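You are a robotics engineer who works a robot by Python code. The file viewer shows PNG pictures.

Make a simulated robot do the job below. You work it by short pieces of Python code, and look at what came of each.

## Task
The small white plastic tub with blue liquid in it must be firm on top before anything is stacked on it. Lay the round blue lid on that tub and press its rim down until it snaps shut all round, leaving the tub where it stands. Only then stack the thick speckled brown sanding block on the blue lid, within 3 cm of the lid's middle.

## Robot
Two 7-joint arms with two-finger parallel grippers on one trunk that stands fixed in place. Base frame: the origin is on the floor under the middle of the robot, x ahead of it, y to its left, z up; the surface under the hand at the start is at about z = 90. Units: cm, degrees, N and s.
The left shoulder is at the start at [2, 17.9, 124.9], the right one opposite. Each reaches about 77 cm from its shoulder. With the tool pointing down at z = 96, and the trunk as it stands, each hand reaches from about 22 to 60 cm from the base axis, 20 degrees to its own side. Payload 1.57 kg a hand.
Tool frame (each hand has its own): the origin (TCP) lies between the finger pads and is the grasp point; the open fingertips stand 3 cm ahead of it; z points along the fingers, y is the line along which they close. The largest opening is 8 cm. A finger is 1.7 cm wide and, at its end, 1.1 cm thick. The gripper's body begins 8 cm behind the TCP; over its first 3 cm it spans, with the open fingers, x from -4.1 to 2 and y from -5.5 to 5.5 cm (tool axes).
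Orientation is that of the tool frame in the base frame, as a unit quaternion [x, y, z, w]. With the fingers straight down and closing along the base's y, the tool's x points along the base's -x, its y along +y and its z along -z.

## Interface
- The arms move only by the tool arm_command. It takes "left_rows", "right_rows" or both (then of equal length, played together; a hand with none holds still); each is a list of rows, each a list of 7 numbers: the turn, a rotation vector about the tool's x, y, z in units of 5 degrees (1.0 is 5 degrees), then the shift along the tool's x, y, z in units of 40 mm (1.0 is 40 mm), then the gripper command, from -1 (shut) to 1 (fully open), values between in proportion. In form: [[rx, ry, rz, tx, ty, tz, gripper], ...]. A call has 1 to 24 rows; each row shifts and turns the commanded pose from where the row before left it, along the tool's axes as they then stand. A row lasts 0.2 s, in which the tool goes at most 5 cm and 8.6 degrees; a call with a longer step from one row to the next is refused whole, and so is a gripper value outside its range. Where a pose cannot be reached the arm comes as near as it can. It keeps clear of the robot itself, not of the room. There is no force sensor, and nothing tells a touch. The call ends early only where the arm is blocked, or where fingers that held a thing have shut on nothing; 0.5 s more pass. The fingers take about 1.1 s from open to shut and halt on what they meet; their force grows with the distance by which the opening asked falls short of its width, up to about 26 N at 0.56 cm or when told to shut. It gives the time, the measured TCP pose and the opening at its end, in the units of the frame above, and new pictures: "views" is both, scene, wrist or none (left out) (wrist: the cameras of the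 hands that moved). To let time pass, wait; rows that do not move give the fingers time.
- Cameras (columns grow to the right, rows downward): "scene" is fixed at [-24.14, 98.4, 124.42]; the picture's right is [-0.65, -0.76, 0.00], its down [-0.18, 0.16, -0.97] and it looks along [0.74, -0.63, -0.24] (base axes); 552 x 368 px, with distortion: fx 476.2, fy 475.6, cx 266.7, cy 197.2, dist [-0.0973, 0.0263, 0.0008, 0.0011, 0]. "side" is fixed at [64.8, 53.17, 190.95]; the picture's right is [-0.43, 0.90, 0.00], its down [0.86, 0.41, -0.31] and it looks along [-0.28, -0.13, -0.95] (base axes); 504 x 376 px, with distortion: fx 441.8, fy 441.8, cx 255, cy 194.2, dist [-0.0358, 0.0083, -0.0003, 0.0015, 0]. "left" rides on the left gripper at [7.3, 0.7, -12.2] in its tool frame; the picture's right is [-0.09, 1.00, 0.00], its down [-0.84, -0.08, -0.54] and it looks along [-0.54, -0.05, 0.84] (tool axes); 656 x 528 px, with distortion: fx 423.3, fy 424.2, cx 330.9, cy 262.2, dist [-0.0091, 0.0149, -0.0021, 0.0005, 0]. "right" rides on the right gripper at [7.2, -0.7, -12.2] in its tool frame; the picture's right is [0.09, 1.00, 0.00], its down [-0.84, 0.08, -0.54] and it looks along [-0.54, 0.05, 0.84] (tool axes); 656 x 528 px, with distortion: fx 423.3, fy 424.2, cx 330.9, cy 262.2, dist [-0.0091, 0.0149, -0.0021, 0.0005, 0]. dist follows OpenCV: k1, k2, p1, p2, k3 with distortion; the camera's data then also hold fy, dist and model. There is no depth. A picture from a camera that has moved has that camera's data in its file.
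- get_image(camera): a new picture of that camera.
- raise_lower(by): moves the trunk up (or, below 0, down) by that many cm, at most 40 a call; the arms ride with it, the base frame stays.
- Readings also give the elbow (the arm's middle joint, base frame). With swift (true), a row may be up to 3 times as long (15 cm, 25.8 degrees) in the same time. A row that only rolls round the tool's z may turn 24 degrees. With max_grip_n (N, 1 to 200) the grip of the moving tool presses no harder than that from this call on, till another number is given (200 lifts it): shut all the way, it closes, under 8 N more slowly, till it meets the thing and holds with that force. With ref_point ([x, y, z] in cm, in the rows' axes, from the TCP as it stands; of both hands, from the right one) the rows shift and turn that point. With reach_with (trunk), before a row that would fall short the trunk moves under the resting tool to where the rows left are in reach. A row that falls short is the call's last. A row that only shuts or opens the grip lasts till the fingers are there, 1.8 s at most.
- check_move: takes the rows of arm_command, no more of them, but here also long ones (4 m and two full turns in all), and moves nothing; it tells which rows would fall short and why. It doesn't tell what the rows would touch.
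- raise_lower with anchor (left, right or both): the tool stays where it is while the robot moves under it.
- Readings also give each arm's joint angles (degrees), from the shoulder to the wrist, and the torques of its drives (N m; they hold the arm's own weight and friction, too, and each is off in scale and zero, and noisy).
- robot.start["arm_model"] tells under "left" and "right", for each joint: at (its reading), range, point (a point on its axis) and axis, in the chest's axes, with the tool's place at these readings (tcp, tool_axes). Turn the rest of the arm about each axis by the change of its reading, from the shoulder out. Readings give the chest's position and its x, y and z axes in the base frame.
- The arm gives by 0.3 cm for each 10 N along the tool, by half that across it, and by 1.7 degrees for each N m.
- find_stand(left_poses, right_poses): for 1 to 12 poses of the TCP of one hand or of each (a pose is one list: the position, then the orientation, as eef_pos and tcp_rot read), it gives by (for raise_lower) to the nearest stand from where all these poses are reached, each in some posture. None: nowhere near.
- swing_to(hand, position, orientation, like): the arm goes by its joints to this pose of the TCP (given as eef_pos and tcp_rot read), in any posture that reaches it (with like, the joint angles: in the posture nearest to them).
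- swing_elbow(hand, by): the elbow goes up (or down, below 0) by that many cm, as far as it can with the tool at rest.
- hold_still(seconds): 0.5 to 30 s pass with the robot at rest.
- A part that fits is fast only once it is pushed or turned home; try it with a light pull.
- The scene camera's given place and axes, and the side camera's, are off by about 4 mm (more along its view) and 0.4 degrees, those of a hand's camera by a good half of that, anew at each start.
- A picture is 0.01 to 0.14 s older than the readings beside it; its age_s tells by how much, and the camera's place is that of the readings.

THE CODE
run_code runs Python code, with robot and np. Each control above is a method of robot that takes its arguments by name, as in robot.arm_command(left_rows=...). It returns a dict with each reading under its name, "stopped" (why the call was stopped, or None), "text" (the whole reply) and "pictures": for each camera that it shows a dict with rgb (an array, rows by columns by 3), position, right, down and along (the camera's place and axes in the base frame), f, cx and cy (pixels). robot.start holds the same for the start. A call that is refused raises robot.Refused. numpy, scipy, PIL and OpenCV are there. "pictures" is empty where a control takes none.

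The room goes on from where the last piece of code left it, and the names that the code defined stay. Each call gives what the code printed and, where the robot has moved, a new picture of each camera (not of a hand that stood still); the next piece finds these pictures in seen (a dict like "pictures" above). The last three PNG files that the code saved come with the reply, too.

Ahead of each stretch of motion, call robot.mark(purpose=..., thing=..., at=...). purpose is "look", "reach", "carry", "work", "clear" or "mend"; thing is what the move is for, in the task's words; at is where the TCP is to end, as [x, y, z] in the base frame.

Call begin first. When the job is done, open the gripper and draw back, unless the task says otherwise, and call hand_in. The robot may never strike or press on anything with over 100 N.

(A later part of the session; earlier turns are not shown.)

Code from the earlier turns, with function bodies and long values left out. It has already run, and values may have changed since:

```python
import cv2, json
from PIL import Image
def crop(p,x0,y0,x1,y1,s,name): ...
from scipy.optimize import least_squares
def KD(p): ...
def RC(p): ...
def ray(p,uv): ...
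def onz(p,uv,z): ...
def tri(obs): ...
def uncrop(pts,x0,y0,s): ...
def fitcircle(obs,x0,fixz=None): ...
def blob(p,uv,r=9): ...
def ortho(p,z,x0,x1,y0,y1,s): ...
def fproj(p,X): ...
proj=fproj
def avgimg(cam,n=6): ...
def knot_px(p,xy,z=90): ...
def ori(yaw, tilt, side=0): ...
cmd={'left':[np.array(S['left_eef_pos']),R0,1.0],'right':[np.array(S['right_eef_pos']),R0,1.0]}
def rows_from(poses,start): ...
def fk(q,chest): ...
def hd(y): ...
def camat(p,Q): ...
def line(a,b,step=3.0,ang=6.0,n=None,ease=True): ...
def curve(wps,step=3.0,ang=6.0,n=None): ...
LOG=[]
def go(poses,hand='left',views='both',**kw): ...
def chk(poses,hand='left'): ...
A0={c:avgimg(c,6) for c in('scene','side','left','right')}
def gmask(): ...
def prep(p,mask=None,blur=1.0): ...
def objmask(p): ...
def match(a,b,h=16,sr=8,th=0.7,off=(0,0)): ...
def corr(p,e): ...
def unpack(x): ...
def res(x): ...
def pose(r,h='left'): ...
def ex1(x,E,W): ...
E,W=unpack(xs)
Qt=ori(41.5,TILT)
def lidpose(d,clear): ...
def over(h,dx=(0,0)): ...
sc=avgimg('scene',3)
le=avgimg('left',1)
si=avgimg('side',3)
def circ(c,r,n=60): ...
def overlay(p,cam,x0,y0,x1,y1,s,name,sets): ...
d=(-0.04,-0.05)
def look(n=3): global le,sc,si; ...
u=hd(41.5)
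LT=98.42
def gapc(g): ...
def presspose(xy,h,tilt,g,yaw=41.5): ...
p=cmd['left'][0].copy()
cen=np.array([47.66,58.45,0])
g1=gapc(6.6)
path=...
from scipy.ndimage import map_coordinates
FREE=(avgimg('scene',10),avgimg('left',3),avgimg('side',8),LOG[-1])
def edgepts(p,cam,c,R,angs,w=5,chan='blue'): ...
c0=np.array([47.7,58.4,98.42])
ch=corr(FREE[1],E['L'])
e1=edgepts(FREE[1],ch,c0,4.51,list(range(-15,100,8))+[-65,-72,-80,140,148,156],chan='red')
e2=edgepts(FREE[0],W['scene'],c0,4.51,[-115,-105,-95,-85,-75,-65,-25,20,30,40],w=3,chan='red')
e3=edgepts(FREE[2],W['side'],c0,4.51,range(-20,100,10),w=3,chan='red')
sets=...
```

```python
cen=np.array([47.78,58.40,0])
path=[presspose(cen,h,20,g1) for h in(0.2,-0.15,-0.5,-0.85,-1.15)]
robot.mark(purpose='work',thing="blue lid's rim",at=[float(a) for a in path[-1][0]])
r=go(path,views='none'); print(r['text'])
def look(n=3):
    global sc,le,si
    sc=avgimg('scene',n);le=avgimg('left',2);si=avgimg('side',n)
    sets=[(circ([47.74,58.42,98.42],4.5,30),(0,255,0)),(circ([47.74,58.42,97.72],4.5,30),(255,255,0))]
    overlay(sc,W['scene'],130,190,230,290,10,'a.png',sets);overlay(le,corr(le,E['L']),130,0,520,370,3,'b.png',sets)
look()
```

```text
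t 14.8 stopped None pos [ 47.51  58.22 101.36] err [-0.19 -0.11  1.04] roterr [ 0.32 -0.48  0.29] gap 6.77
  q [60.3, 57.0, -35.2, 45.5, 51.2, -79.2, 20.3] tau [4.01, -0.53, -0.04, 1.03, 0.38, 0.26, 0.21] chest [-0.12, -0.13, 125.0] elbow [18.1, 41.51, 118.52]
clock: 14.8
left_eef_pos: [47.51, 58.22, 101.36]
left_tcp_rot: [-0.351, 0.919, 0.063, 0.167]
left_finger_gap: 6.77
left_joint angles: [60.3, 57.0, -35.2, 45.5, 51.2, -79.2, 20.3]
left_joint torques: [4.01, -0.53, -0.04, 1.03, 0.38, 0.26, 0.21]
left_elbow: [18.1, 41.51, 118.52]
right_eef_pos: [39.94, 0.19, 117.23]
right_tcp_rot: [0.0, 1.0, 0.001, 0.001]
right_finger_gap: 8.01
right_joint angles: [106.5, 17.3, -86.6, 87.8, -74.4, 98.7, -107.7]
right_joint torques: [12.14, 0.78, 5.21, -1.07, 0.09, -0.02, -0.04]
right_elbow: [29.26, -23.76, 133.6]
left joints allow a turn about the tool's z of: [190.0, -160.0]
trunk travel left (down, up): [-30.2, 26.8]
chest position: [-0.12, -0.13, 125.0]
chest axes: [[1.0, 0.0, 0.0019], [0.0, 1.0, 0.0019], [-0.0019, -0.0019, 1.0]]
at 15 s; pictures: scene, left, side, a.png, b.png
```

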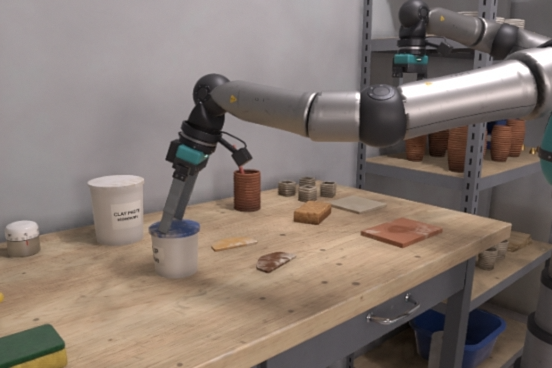

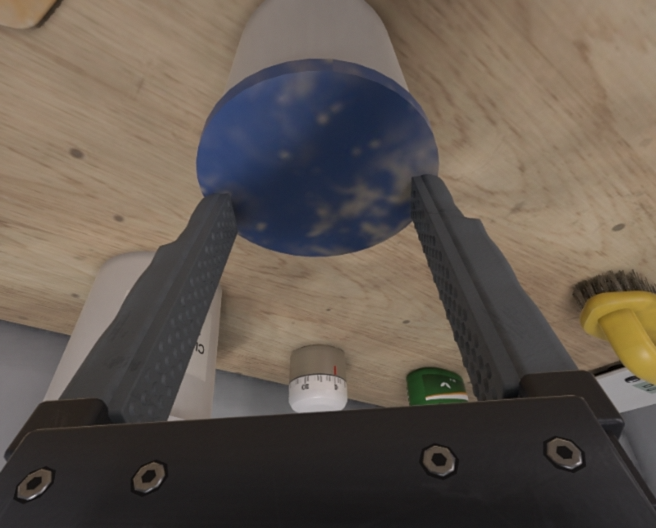

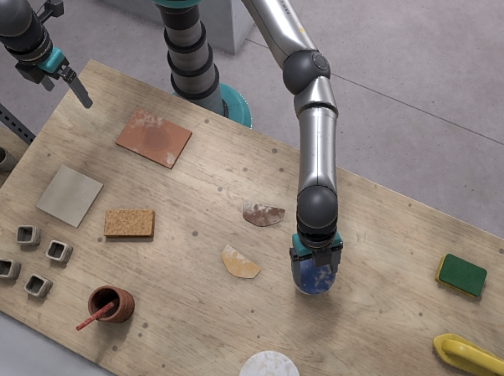

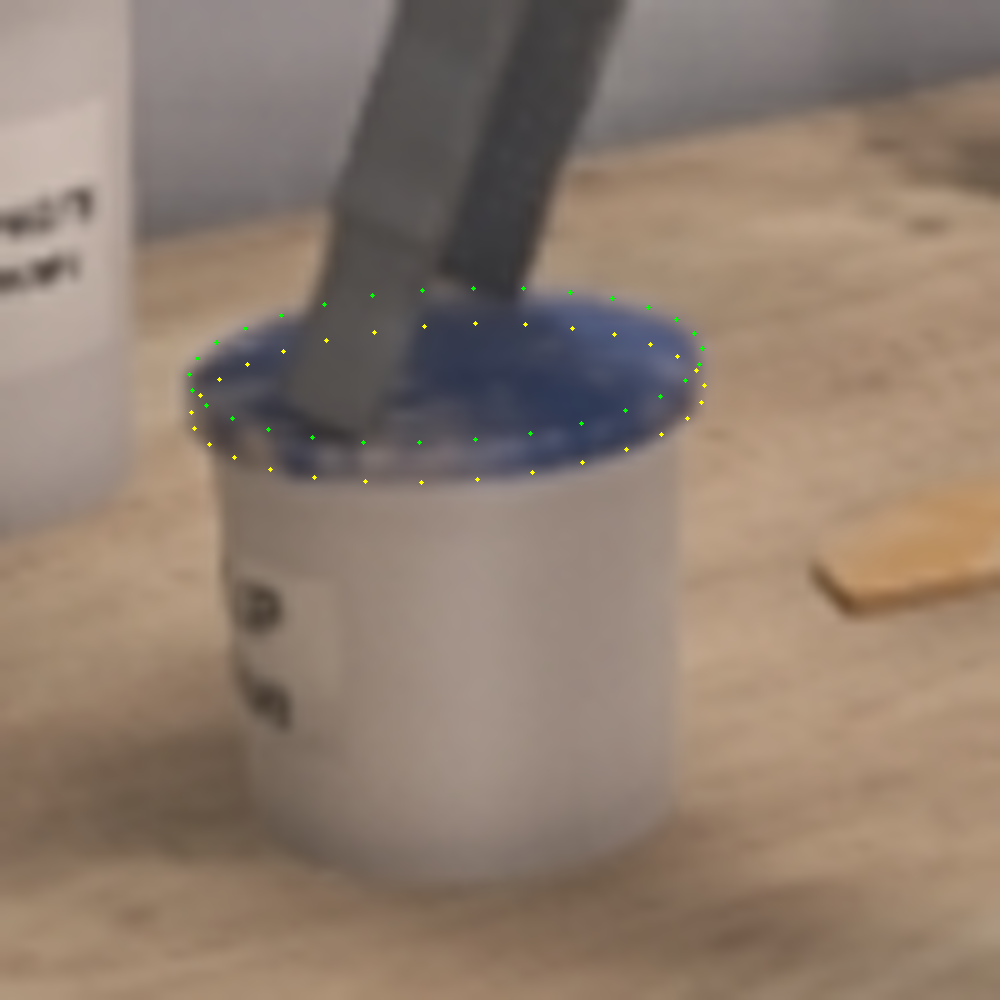

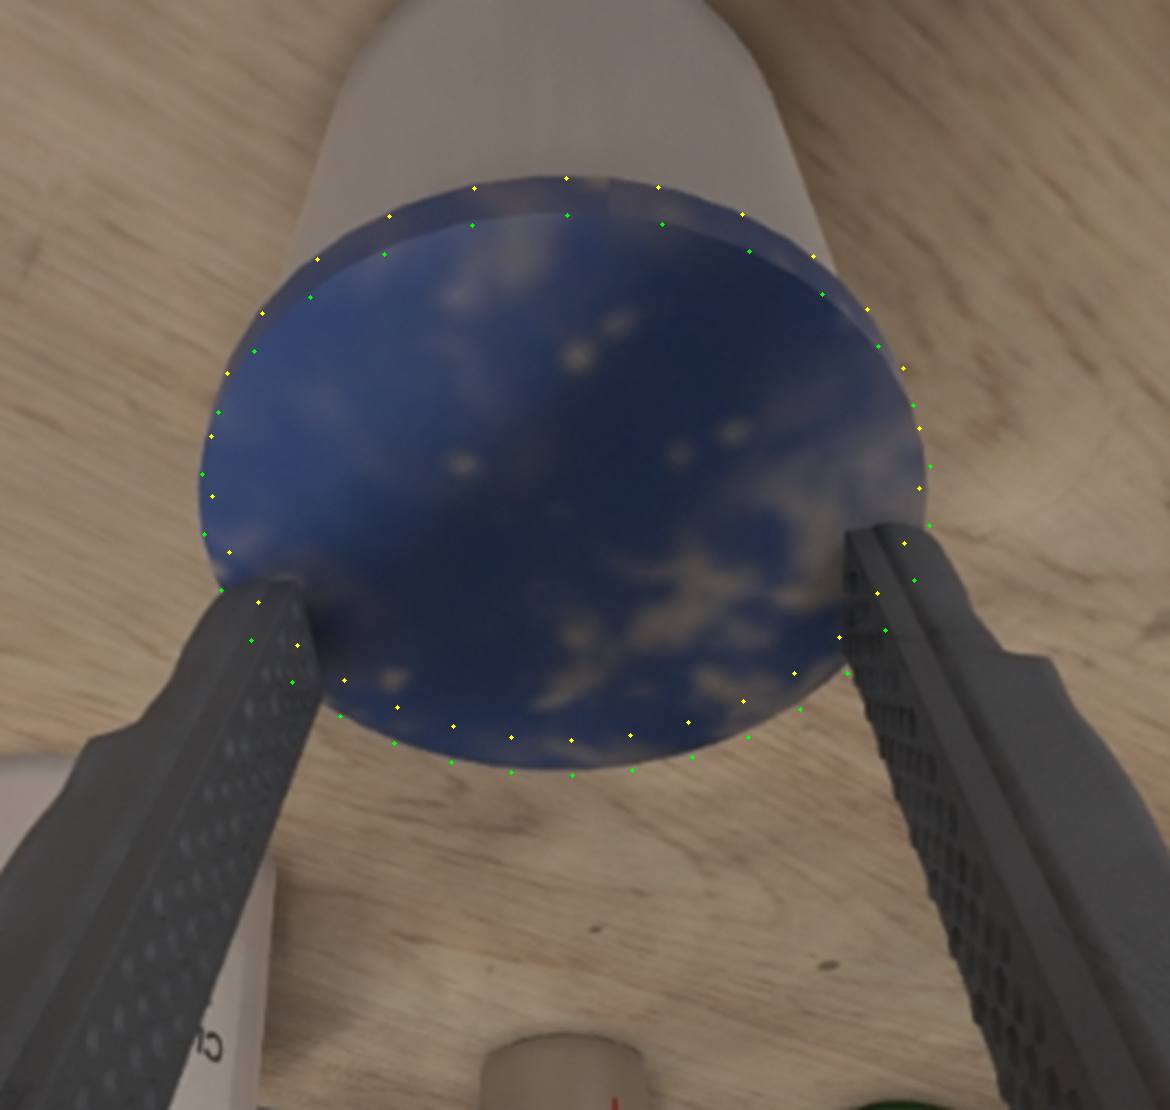

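```python
def jac(r,pt=(0.82,0,2.95)):
    q=np.array(r['left_joint angles']);ch=np.array(r['chest position']);J=[]
    p,Q,_=fk(q,ch);x=p+Q.apply(pt)
    for i in range(7):
        dq=q.copy();dq[i]+=0.01;p1,Q1,_=fk(dq,ch);J.append((p1+Q1.apply(pt)-x)/np.radians(0.01)/100)
    return np.array(J)
def force(r,r0):
    J=jac(r);dt=np.array(r['left_joint torques'])-r0['left_joint torques']
    F=np.linalg.lstsq(J,dt,rcond=None)[0]; print('F',F,'resid',J@F-dt); return F
print(jac(LOG[-1])); force(LOG[-1],FREE[3])
```

```text
[[ 0.27 -0.    0.46]
 [-0.35  0.53  0.2 ]
 [ 0.12 -0.    0.19]
 [ 0.23 -0.19  0.19]
 [ 0.09 -0.22 -0.03]
 [ 0.21  0.08  0.07]
 [ 0.01 -0.01  0.  ]]
F [  6.94   1.89 -20.47] resid [-0.36  0.16  0.48  0.22  0.23  0.12 -0.  ]
at 15 s; pictures: none, as the robot has not moved
```

```python
p,Q,g=cmd['left']
path=[(p-[0,0,h],Q,g) for h in(0.35,0.7,1.0)]
robot.mark(purpose='work',thing="blue lid's rim",at=[float(a) for a in path[-1][0]])
r=go(path,views='none'); force(r,FREE[3])
look()
```

```text
t 15.5 stopped None pos [ 47.49  58.21 101.35] err [-0.21 -0.12  2.03] roterr [ 0.73 -0.95  0.33] gap 6.77
  q [59.4, 57.3, -34.9, 46.3, 51.2, -78.5, 20.8] tau [-3.52, -3.03, -2.64, -1.65, 0.74, -0.59, 0.36] chest [-0.31, -0.31, 124.89] elbow [17.99, 41.61, 118.46]
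F [  7.34   3.35 -36.08] resid [ 0.11 -0.05 -0.03 -0.17  0.02 -0.02 -0.16]
at 16 s; pictures: scene, side, a.png, b.png
```

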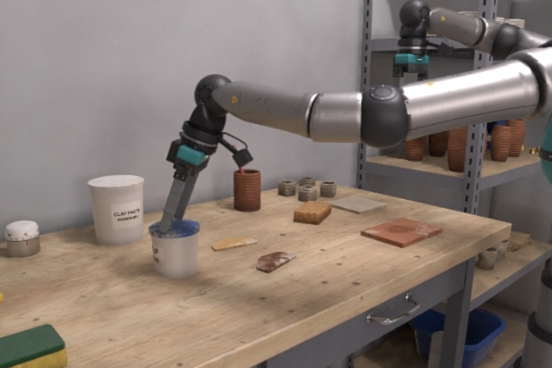

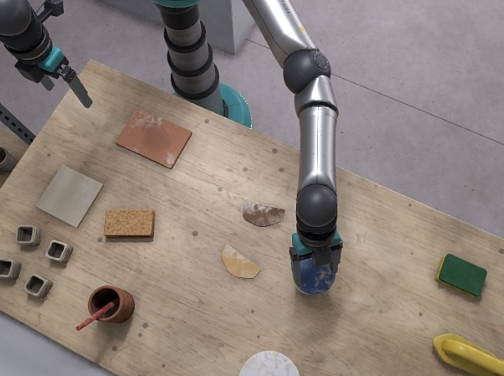

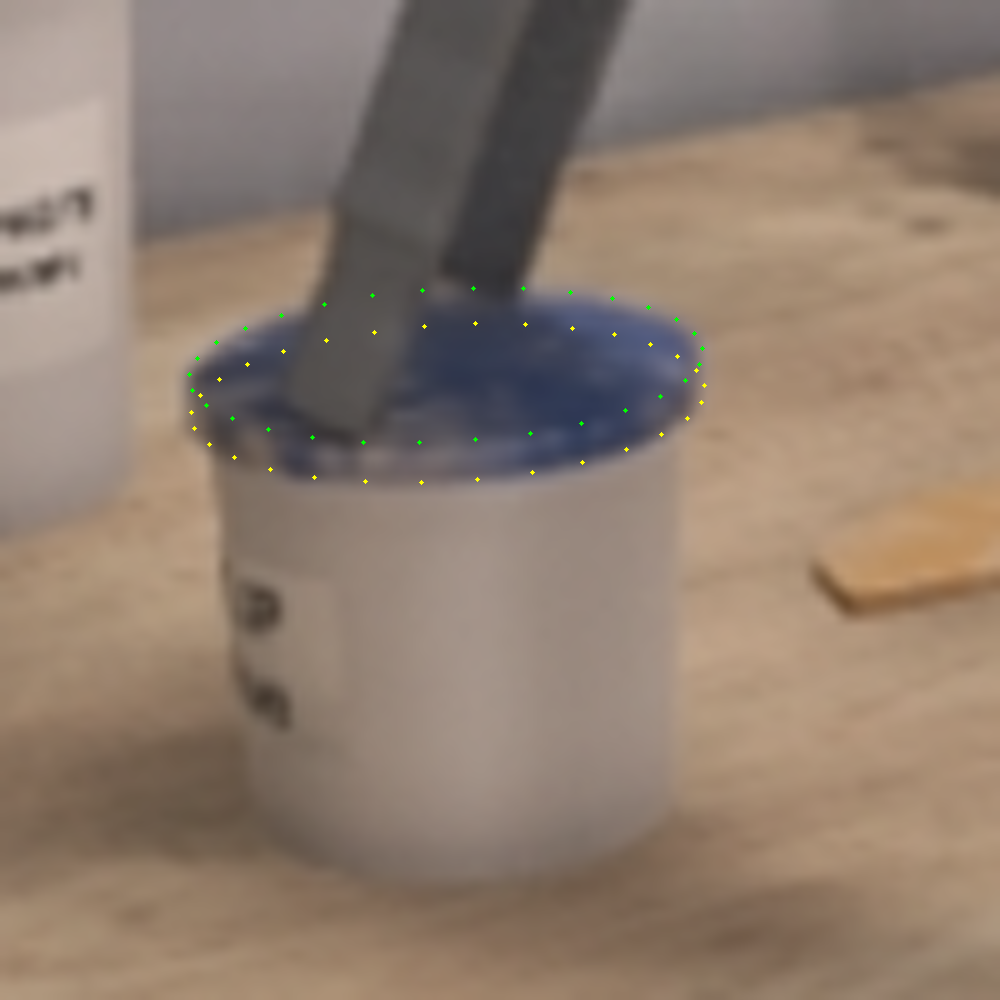

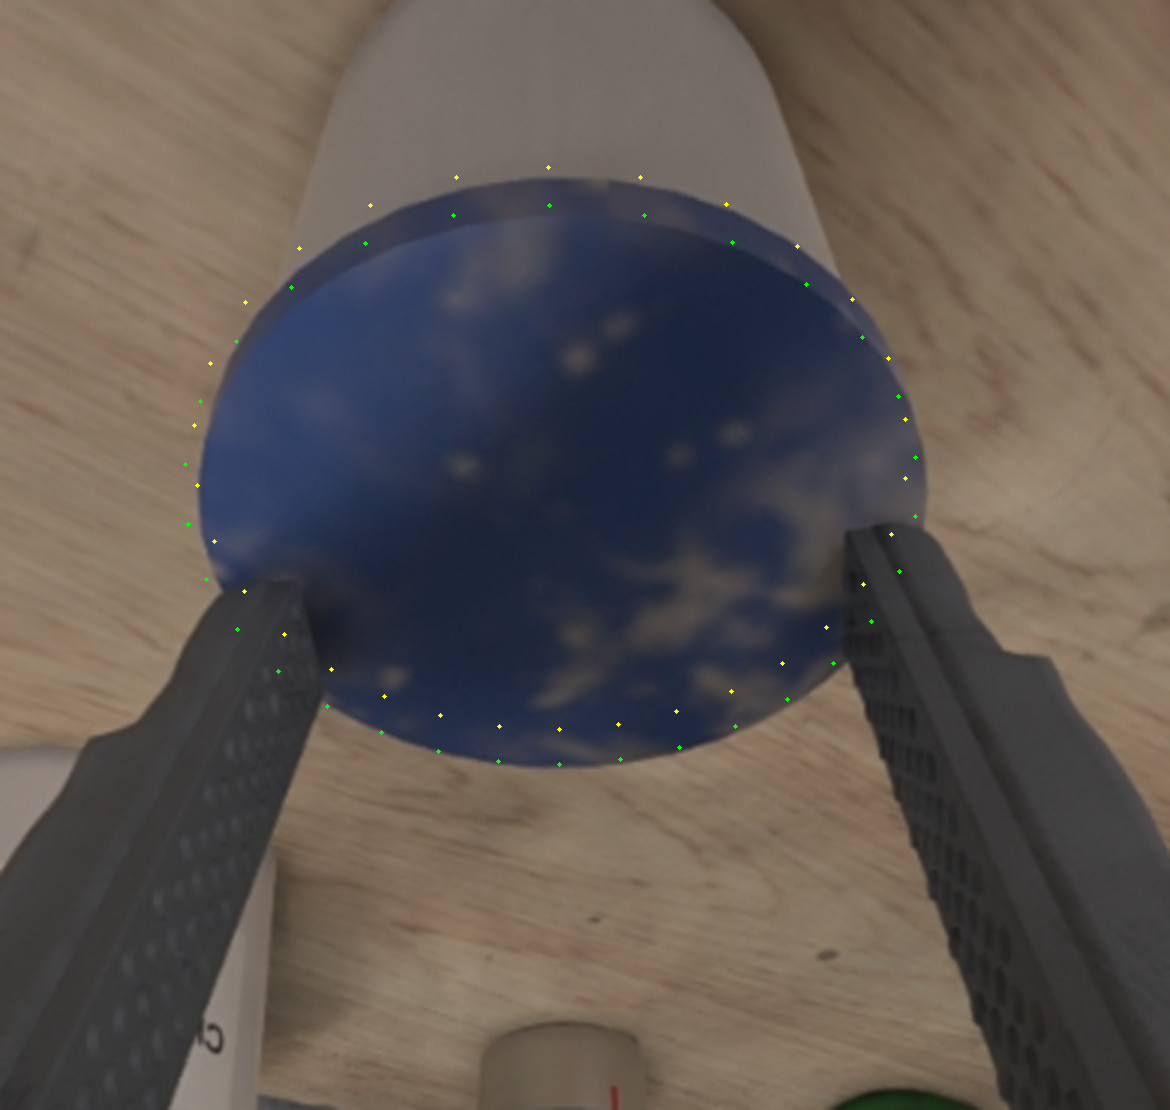

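```python
PR2=(avgimg('scene',10),le,si,LOG[-1])
def shift(a,b,box):
    x0,y0,x1,y1=box; yy,xx=np.mgrid[y0:y1,x0:x1]
    A=cv2.GaussianBlur(a['rgb'].astype(float),(0,0),0.7);B=cv2.GaussianBlur(b['rgb'].astype(float),(0,0),0.7)
    def f(x):
        return np.concatenate([(map_coordinates(B[y0-6:y1+6,x0-6:x1+6,c],[yy-y0+6+x[1],xx-x0+6+x[0]],order=3)*x[2]+x[3]-A[y0:y1,x0:x1,c]).ravel() for c in range(3)])
    return least_squares(f,[0.01,0.01,1,0]).x[:2]
BOX={'label':(151,246,164,266),'tubbase':(158,270,195,281),'lidR':(186,218,204,238),'lidL':(146,222,155,238),'lidfront':(170,234,186,241),'clay':(112,205,140,225),'rib':(208,238,230,254)}
def shifts(a,b):
    for k,bx in BOX.items(): print(k,shift(a,b,bx))
shifts(FREE[0],PR2[0]); print('start->free'); shifts(A0['scene'],FREE[0])
print(proj(W['scene'],[[47.7,58.4,98.4],[47.7,58.4,97.4]]))
ims=[cv2.resize(p['rgb'][205:285,140:210],None,fx=7,fy=7,interpolation=cv2.INTER_CUBIC) for p in(A0['scene'],FREE[0],PR2[0])]
Image.fromarray(np.hstack(ims)).save('a.png')
```

```text
label [-0.2 -0. ]
tubbase [-0.28 -0.17]
lidR [-0.22  0.4 ]
lidL [-0.23  0.7 ]
lidfront [0.09 0.4 ]
clay [ 0.01 -0.  ]
rib [-0.01  0.01]
start->free
label [ 0.02 -0.03]
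tubbase [-0.7  1.1]
lidR [ 4.8  -1.68]
lidL [-6.   -0.35]
lidfront [2.27 0.49]
clay [-0.01 -0.01]
rib [ 0.23 -0.32]
[[174.49 225.79]
 [174.75 231.16]]
at 16 s; pictures: a.png
```

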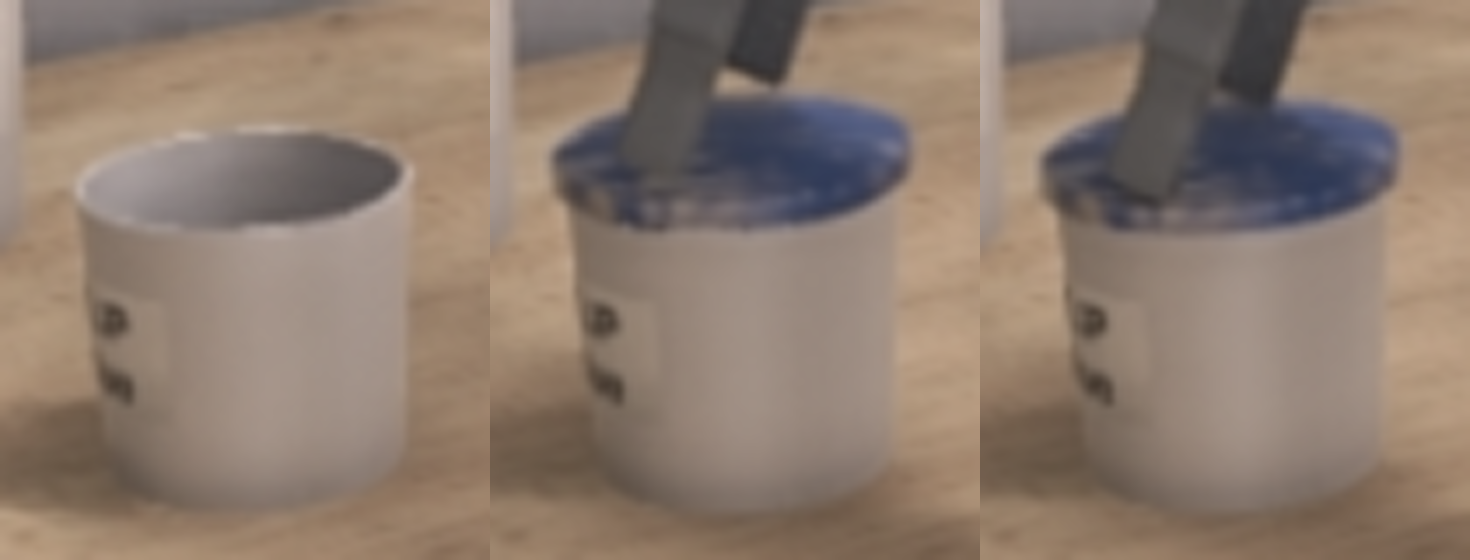

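```python
LT=98.33
def presspose(xy,h,tilt,g,yaw=41.5,k=0.05):
    Q=ori(yaw,tilt); c=np.array([xy[0],xy[1],LT+h])
    if h<0: c=c+hd(yaw)*(-h)*k
    return (c-Q.apply([0.82,0,2.95]),Q,g)
g2=gapc(3.0)
far=cen+u*3.15; near=cen-u*3.15
path=[presspose(cen,-0.8,20,g1),presspose(cen,0.5,20,g1),presspose(cen+u*0.4,1.2,21,g1),presspose(cen+u*1.6,1.4,23,g2),presspose(cen+u*2.8,1.1,25,g2),presspose(far,0.7,26,g2)]
print(chk(path+[presspose(far,-2,26,g2)]))
robot.mark(purpose='work',thing="blue lid's rim",at=[float(a) for a in presspose(far,0,26,g2)[0]])
r=go(path,views='none'); F2=r
look(8); shifts(FREE[0],sc)
```

```text
every row is in reach
t 17.2 stopped None pos [ 49.61  60.16 101.96] err [-0.11  0.04 -0.08] roterr [-0.27 -0.04 -0.22] gap 5.28
  q [63.5, 54.6, -35.2, 39.5, 47.9, -72.8, 17.1] tau [11.6, 3.87, 2.95, 3.72, -0.3, 0.15, 0.15] chest [0.08, -0.04, 125.04] elbow [19.39, 40.43, 118.87]
label [-0.1   0.01]
tubbase [ 0.1  -0.18]
lidR [-0.02  0.52]
lidL [-0.15  0.87]
lidfront [0.25 0.33]
clay [-0. -0.]
rib [-0.01  0.  ]
at 18 s; pictures: scene, right, left, side, a.png, b.png
```

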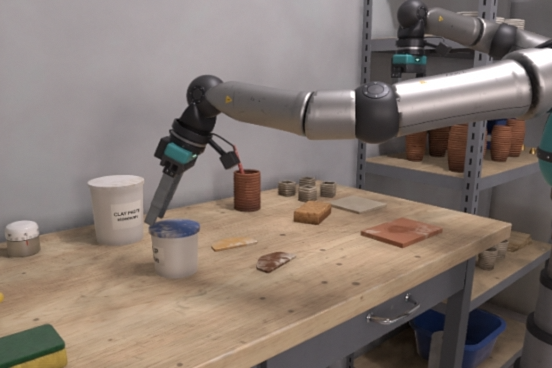

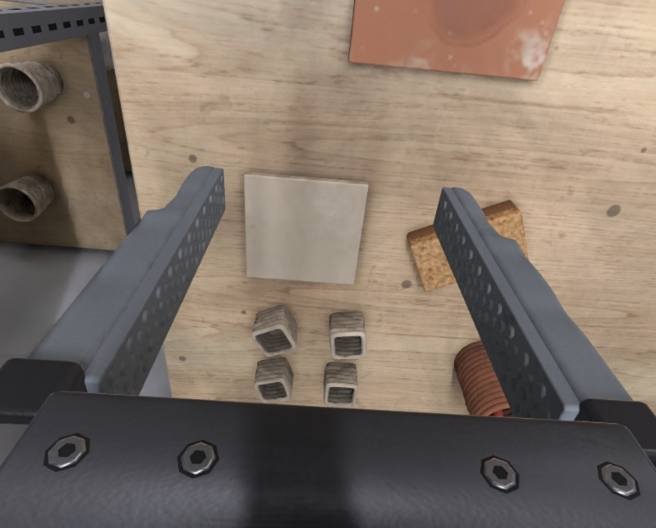

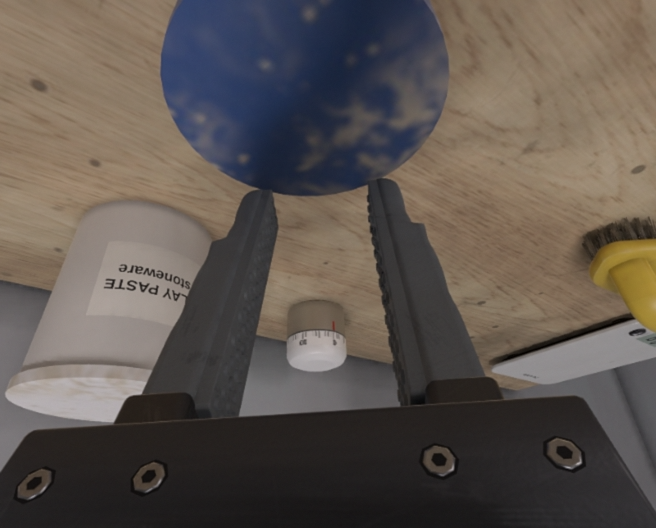

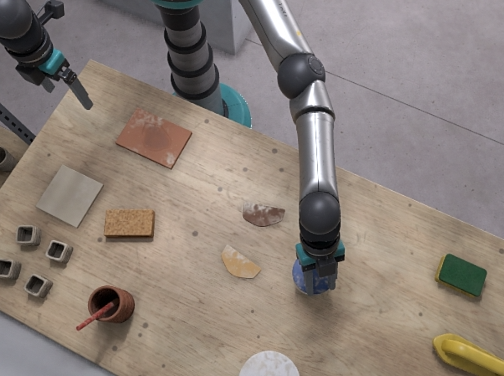

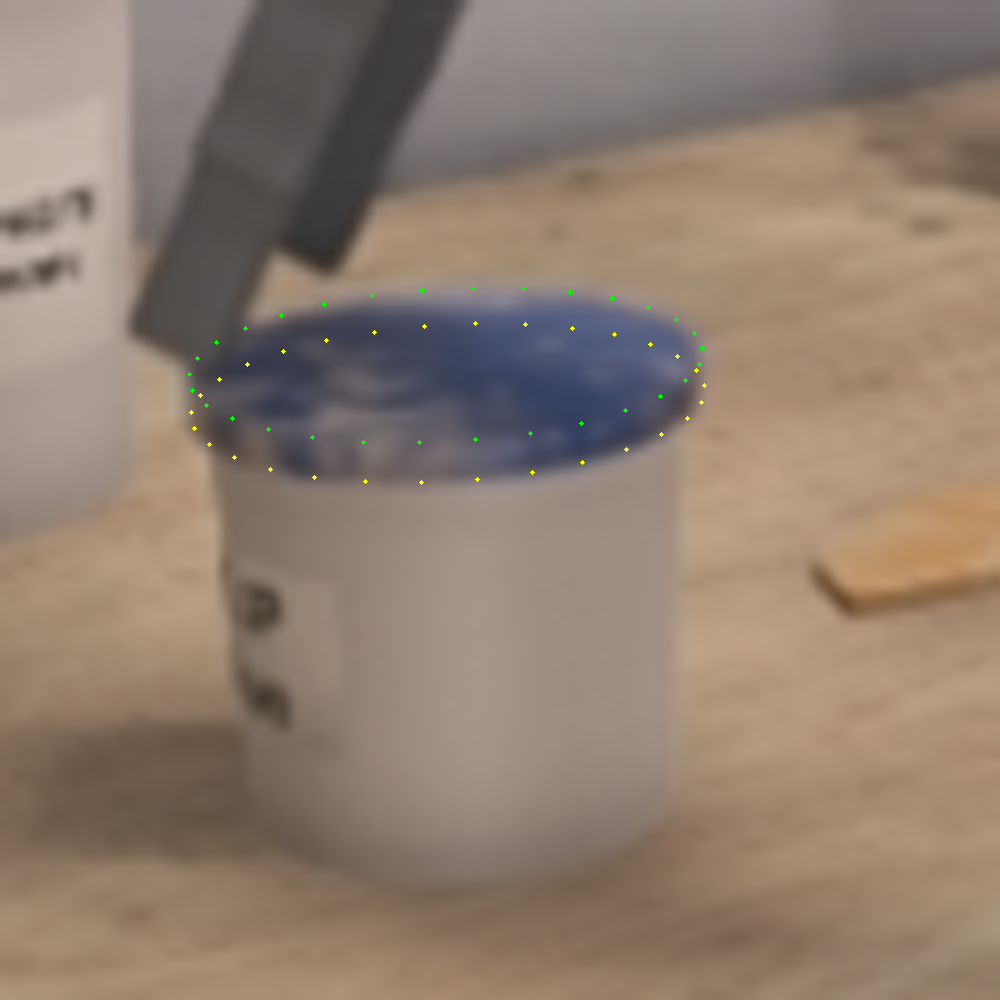

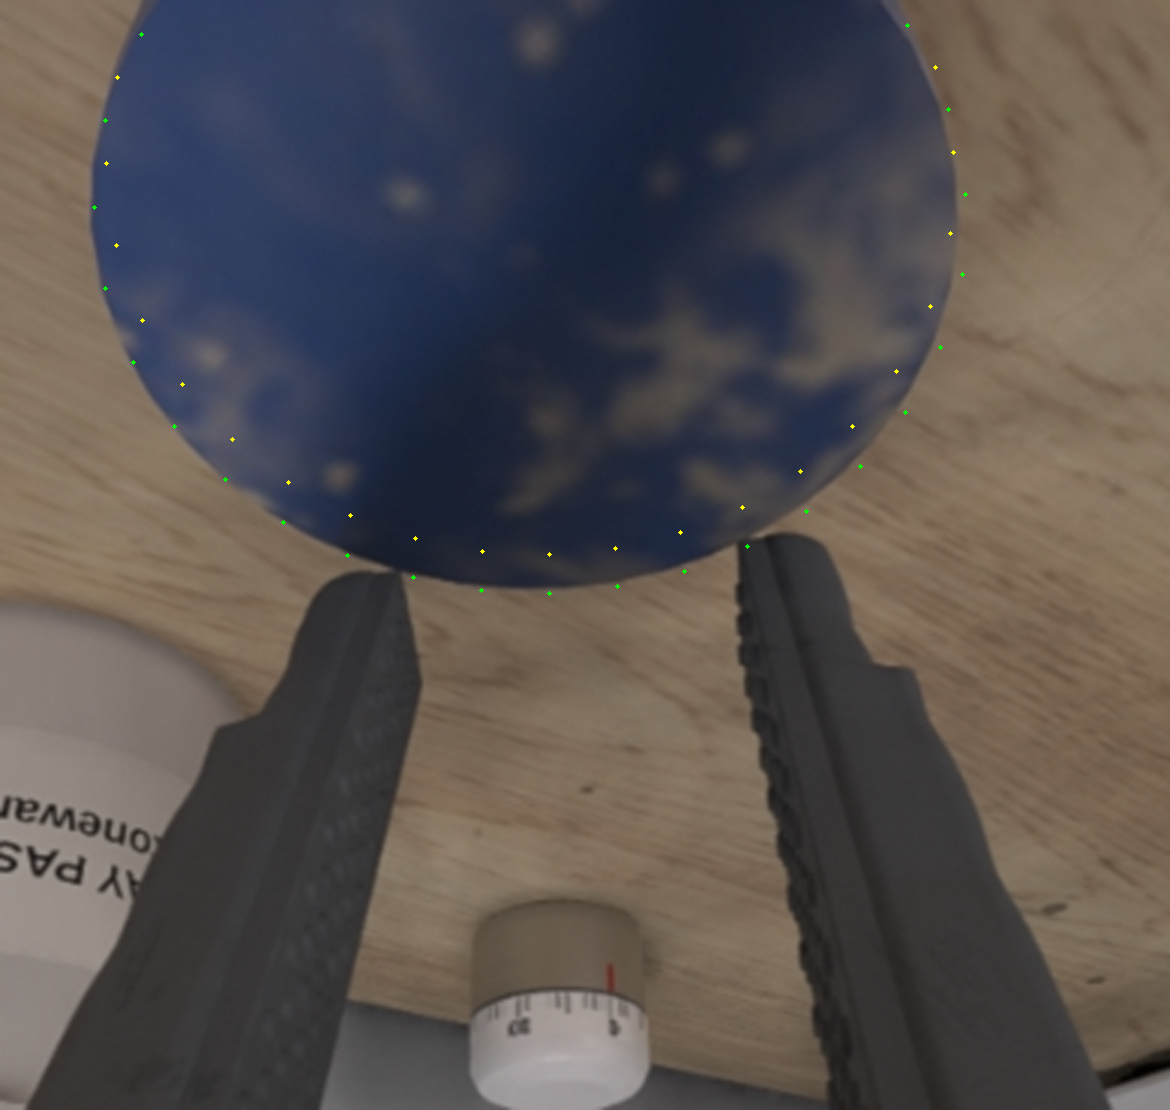

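```python
UP1=sc
far=cen+u*3.0
path=[presspose(far,h,26,g2,k=0) for h in(0.3,-0.1,-0.6,-1.1,-1.6)]
robot.mark(purpose='work',thing="blue lid's rim",at=[float(a) for a in presspose(far,0,26,g2)[0]])
r=go(path,views='none'); force(r,F2)
p,Q=pose(r);print('tip',p+Q.apply([.82,0,2.95]));p,Q=pose(PR2[3]);print('tip before',p+Q.apply([.82,0,2.95]))
look(6); shifts(UP1,sc)
```

```text
t 19.6 stopped None pos [ 49.51  60.1  101.46] err [-0.1   0.08  1.72] roterr [ 0.73 -1.05 -0.19] gap 3.14
  q [61.1, 55.0, -34.6, 40.8, 47.8, -70.8, 18.1] tau [-0.45, -3.14, -1.17, -0.34, 0.98, -1.3, 0.41] chest [-0.28, -0.23, 125.05] elbow [18.87, 40.89, 118.42]
F [  5.04   0.55 -27.12] resid [ 0.36 -0.18 -0.22 -0.44 -0.11 -0.09 -0.24]
tip [49.98 60.51 98.46]
tip before [47.72 58.41 98.3 ]
label [-0.15 -0.05]
tubbase [-0.07 -0.03]
lidR [-0.43 -0.24]
lidL [-0.26  0.42]
lidfront [-0.03 -0.29]
clay [ 0.01 -0.02]
rib [0.01 0.  ]
at 20 s; pictures: scene, left, side, a.png, b.png
```

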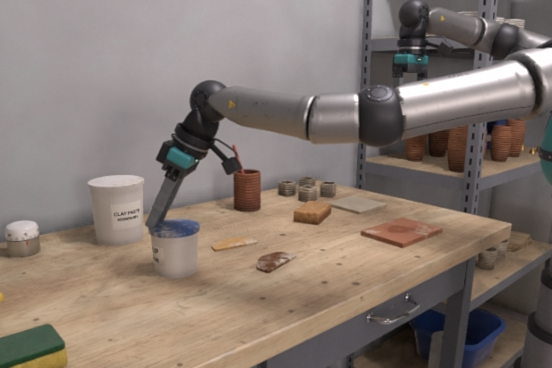

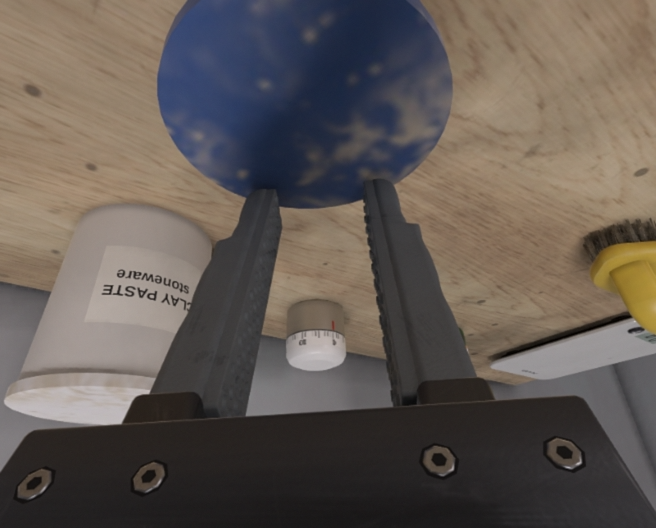

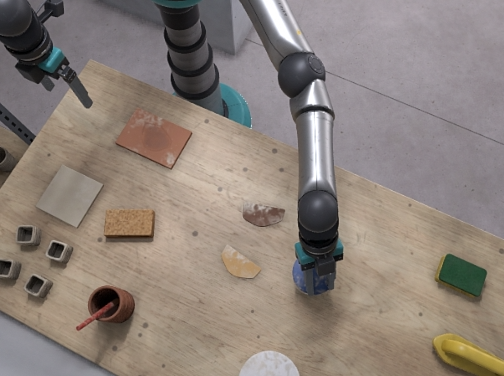

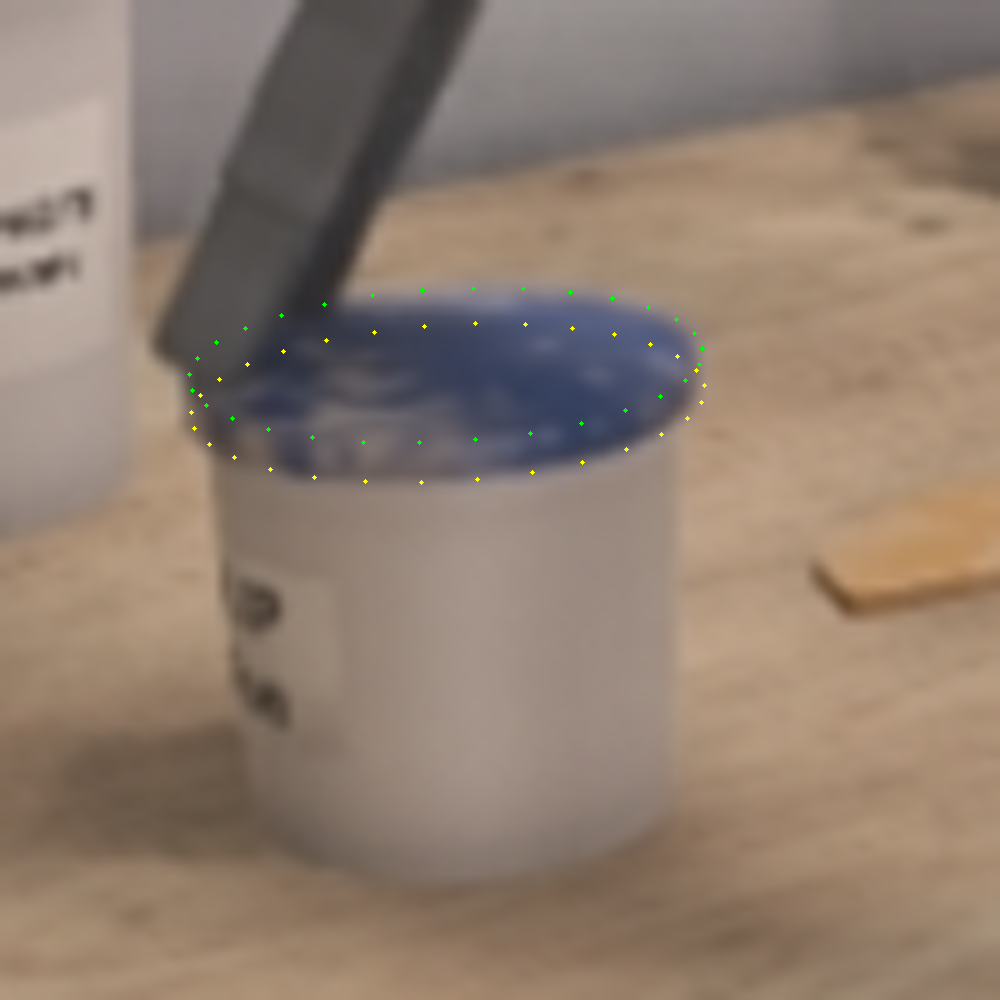

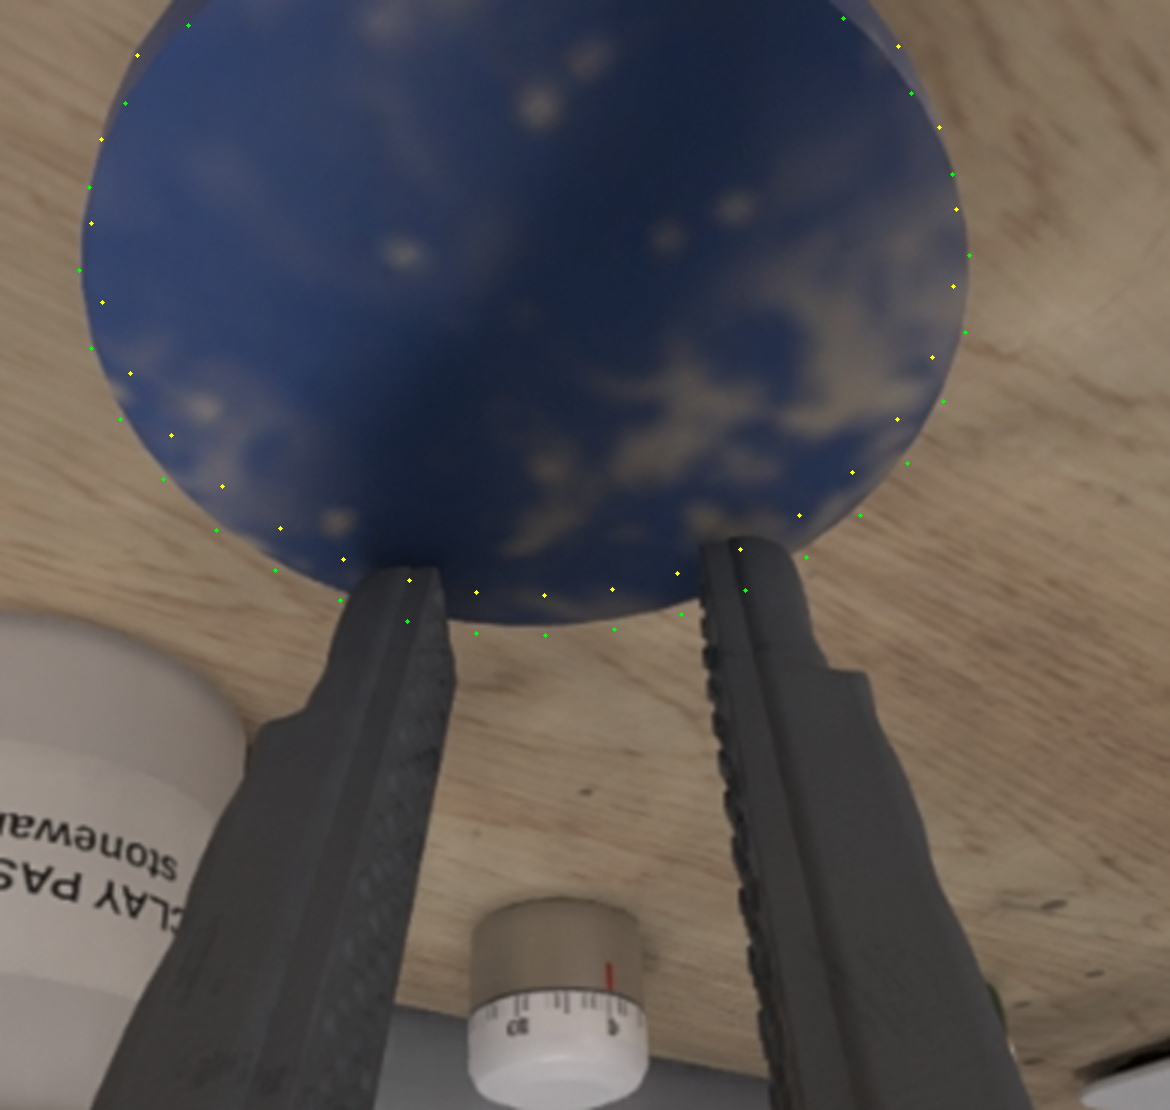

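```python
near=cen-u*3.2
path=[presspose(far,-0.5,26,g2,k=0),presspose(far,0.6,26,g2),presspose(cen+u*1.8,1.3,24,g2),presspose(cen-u*0.5,1.4,20,g2),presspose(cen-u*2.6,1.1,16,g2)]+[presspose(near,h,15,g2,k=0) for h in(0.45,-0.05,-0.6,-1.1,-1.6)]
print(chk(path))
robot.mark(purpose='work',thing="blue lid's rim",at=[float(a) for a in presspose(near,0,15,g2)[0]])
r=go(path,views='none'); force(r,FREE[3])
p,Q=pose(r);print('tip',p+Q.apply([.82,0,2.95]))
look(6); shifts(UP1,sc)
```

```text
every row is in reach
t 21.9 stopped None pos [ 45.21  56.38 101.41] err [-0.19  0.08  1.62] roterr [ 0.6  -0.64 -0.09] gap 3.17
  q [56.9, 61.1, -36.3, 53.8, 56.9, -84.8, 24.5] tau [-1.78, -0.97, -2.36, -0.65, 0.58, -0.37, 0.34] chest [-0.27, -0.28, 125.0] elbow [16.33, 42.31, 118.19]
F [  3.21   2.41 -30.88] resid [ 0.39 -0.15 -0.55 -0.08 -0.32 -0.17 -0.16]
tip [45.22 56.39 98.35]
label [-0.01  0.02]
tubbase [-1.1  -0.02]
lidR [ 0.28 -0.39]
lidL [1.65 6.  ]
lidfront [-0.39  0.12]
clay [-0.01  0.02]
rib [0.   0.01]
at 22 s; pictures: scene, left, side, a.png, b.png
```

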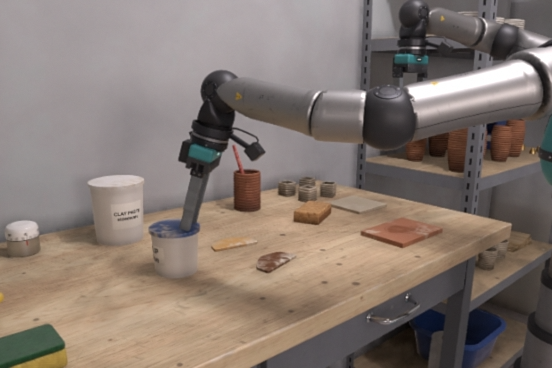

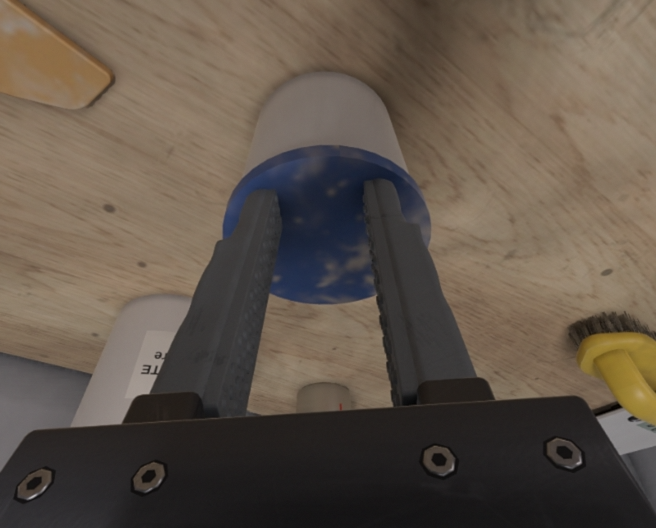

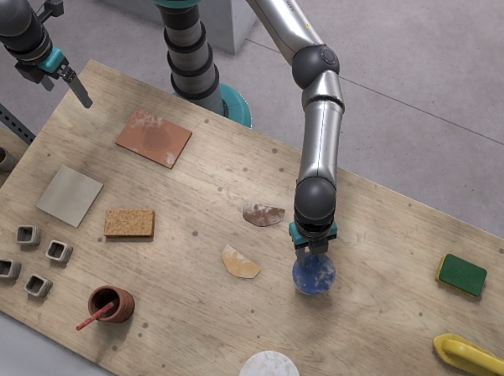

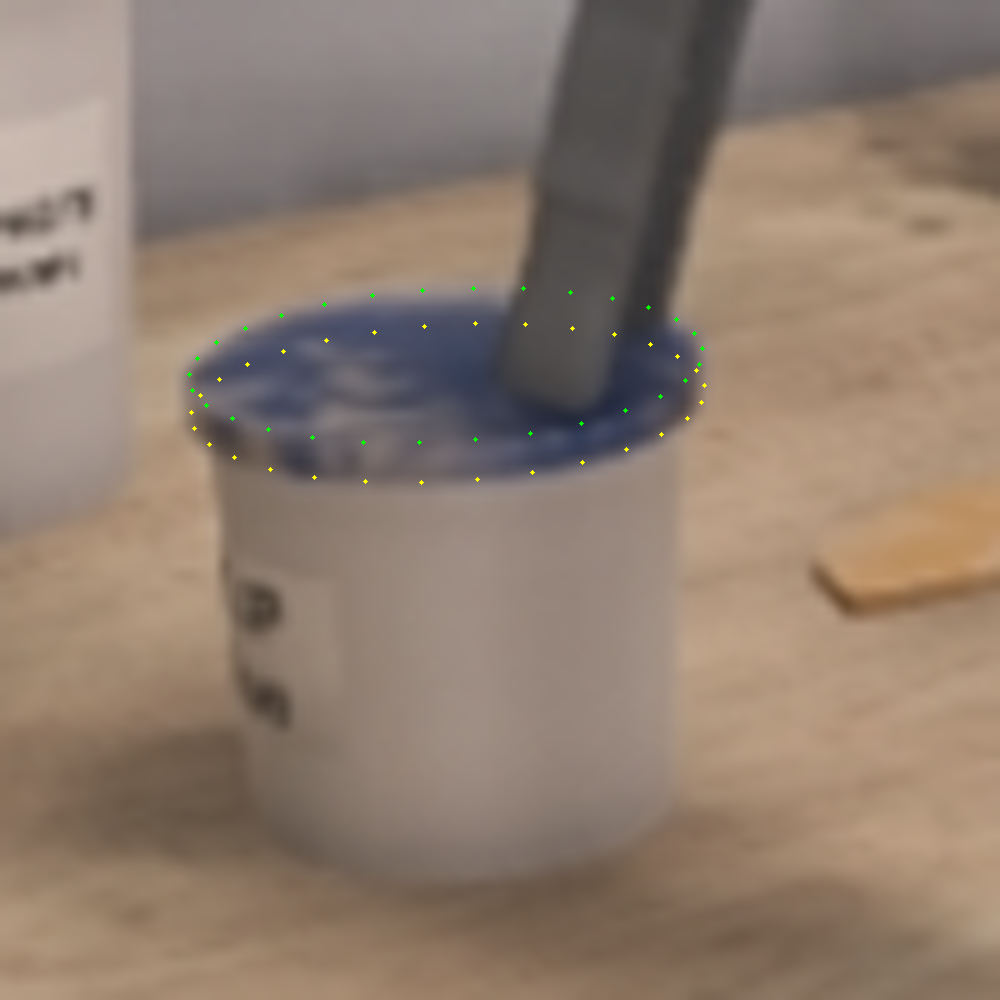

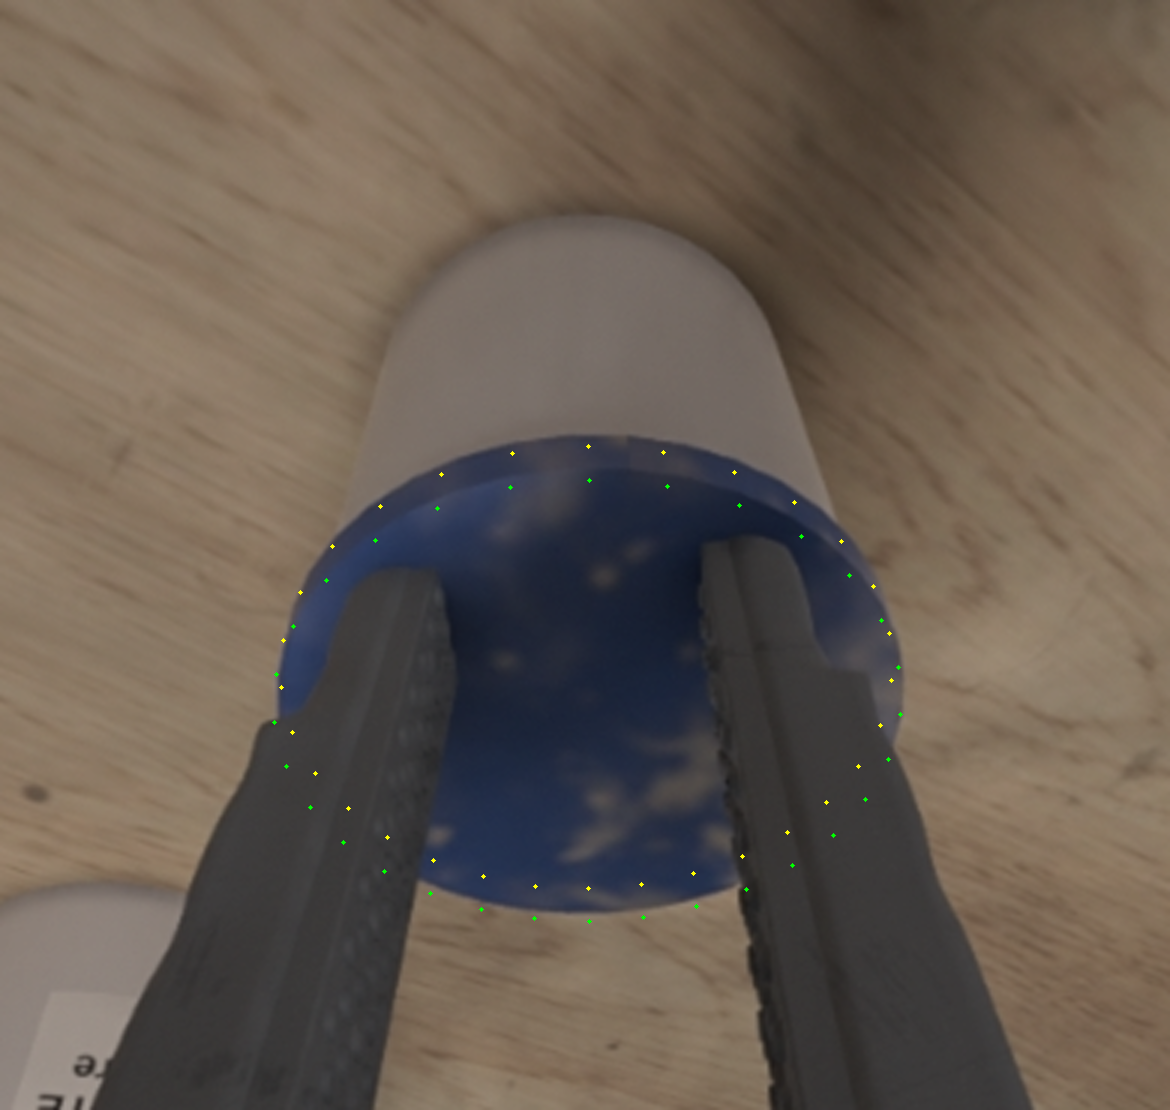

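```python
pc=np.array([45.25,56.19,100.83])
robot.mark(purpose='reach',thing='round blue lid (light pull to check it)',at=[float(a) for a in pc])
path=[presspose(near,-0.5,15,g2,k=0),presspose(near,0.5,15,g2),(presspose(near-u*0.2,1.1,13.5,1)[0],ori(41.5,13.5),1.0),(pc-u*0.6+[0,0,1.8],ori(41.5,11.5),1.0),(pc-u*0.9+[0,0,1.4],Qt,1.0)]
r=go(path,views='none')
if r['left_finger_gap']<7.9: r=go([cmd['left']],views='none')
assert r['left_finger_gap']>7.9
r=go([(pc-u*0.85+[0,0,0.6],Qt,1.0),(pc-u*0.65+[0,0,0.1],Qt,1.0),(pc-u*0.25,Qt,1.0),(pc,Qt,1.0),(pc,Qt,-1.0)],views='none')
look(6); B4=(sc,le,LOG[-1]); shifts(UP1,sc)
```

```text
t 23.4 stopped None pos [ 44.48  55.67 102.13] err [-0.1   0.08 -0.1 ] roterr [-0.01  0.06 -0.01] gap 7.98
  q [61.2, 59.5, -36.8, 49.9, 57.1, -91.6, 21.9] tau [10.27, 4.91, 4.18, 3.96, -0.11, 0.17, 0.25] chest [-0.06, 0.0, 124.77] elbow [17.45, 42.42, 119.15]
t 25.2 stopped None pos [ 45.25  56.21 100.73] err [ 0.    0.02 -0.1 ] roterr [-0.08 -0.08 -0.02] gap 7.77
  q [63.2, 56.6, -37.6, 42.9, 55.3, -88.7, 18.6] tau [11.04, 4.12, 3.36, 3.68, -0.15, 0.01, 0.2] chest [-0.06, 0.0, 124.77] elbow [18.54, 41.14, 118.93]
label [-0.04 -0.01]
tubbase [-0.36  0.11]
lidR [ 1.25 -0.46]
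lidL [1.79 6.  ]
lidfront [-6.    0.49]
clay [-0.    0.01]
rib [0.01 0.  ]
at 25 s; pictures: scene, left, side, a.png, b.png
```

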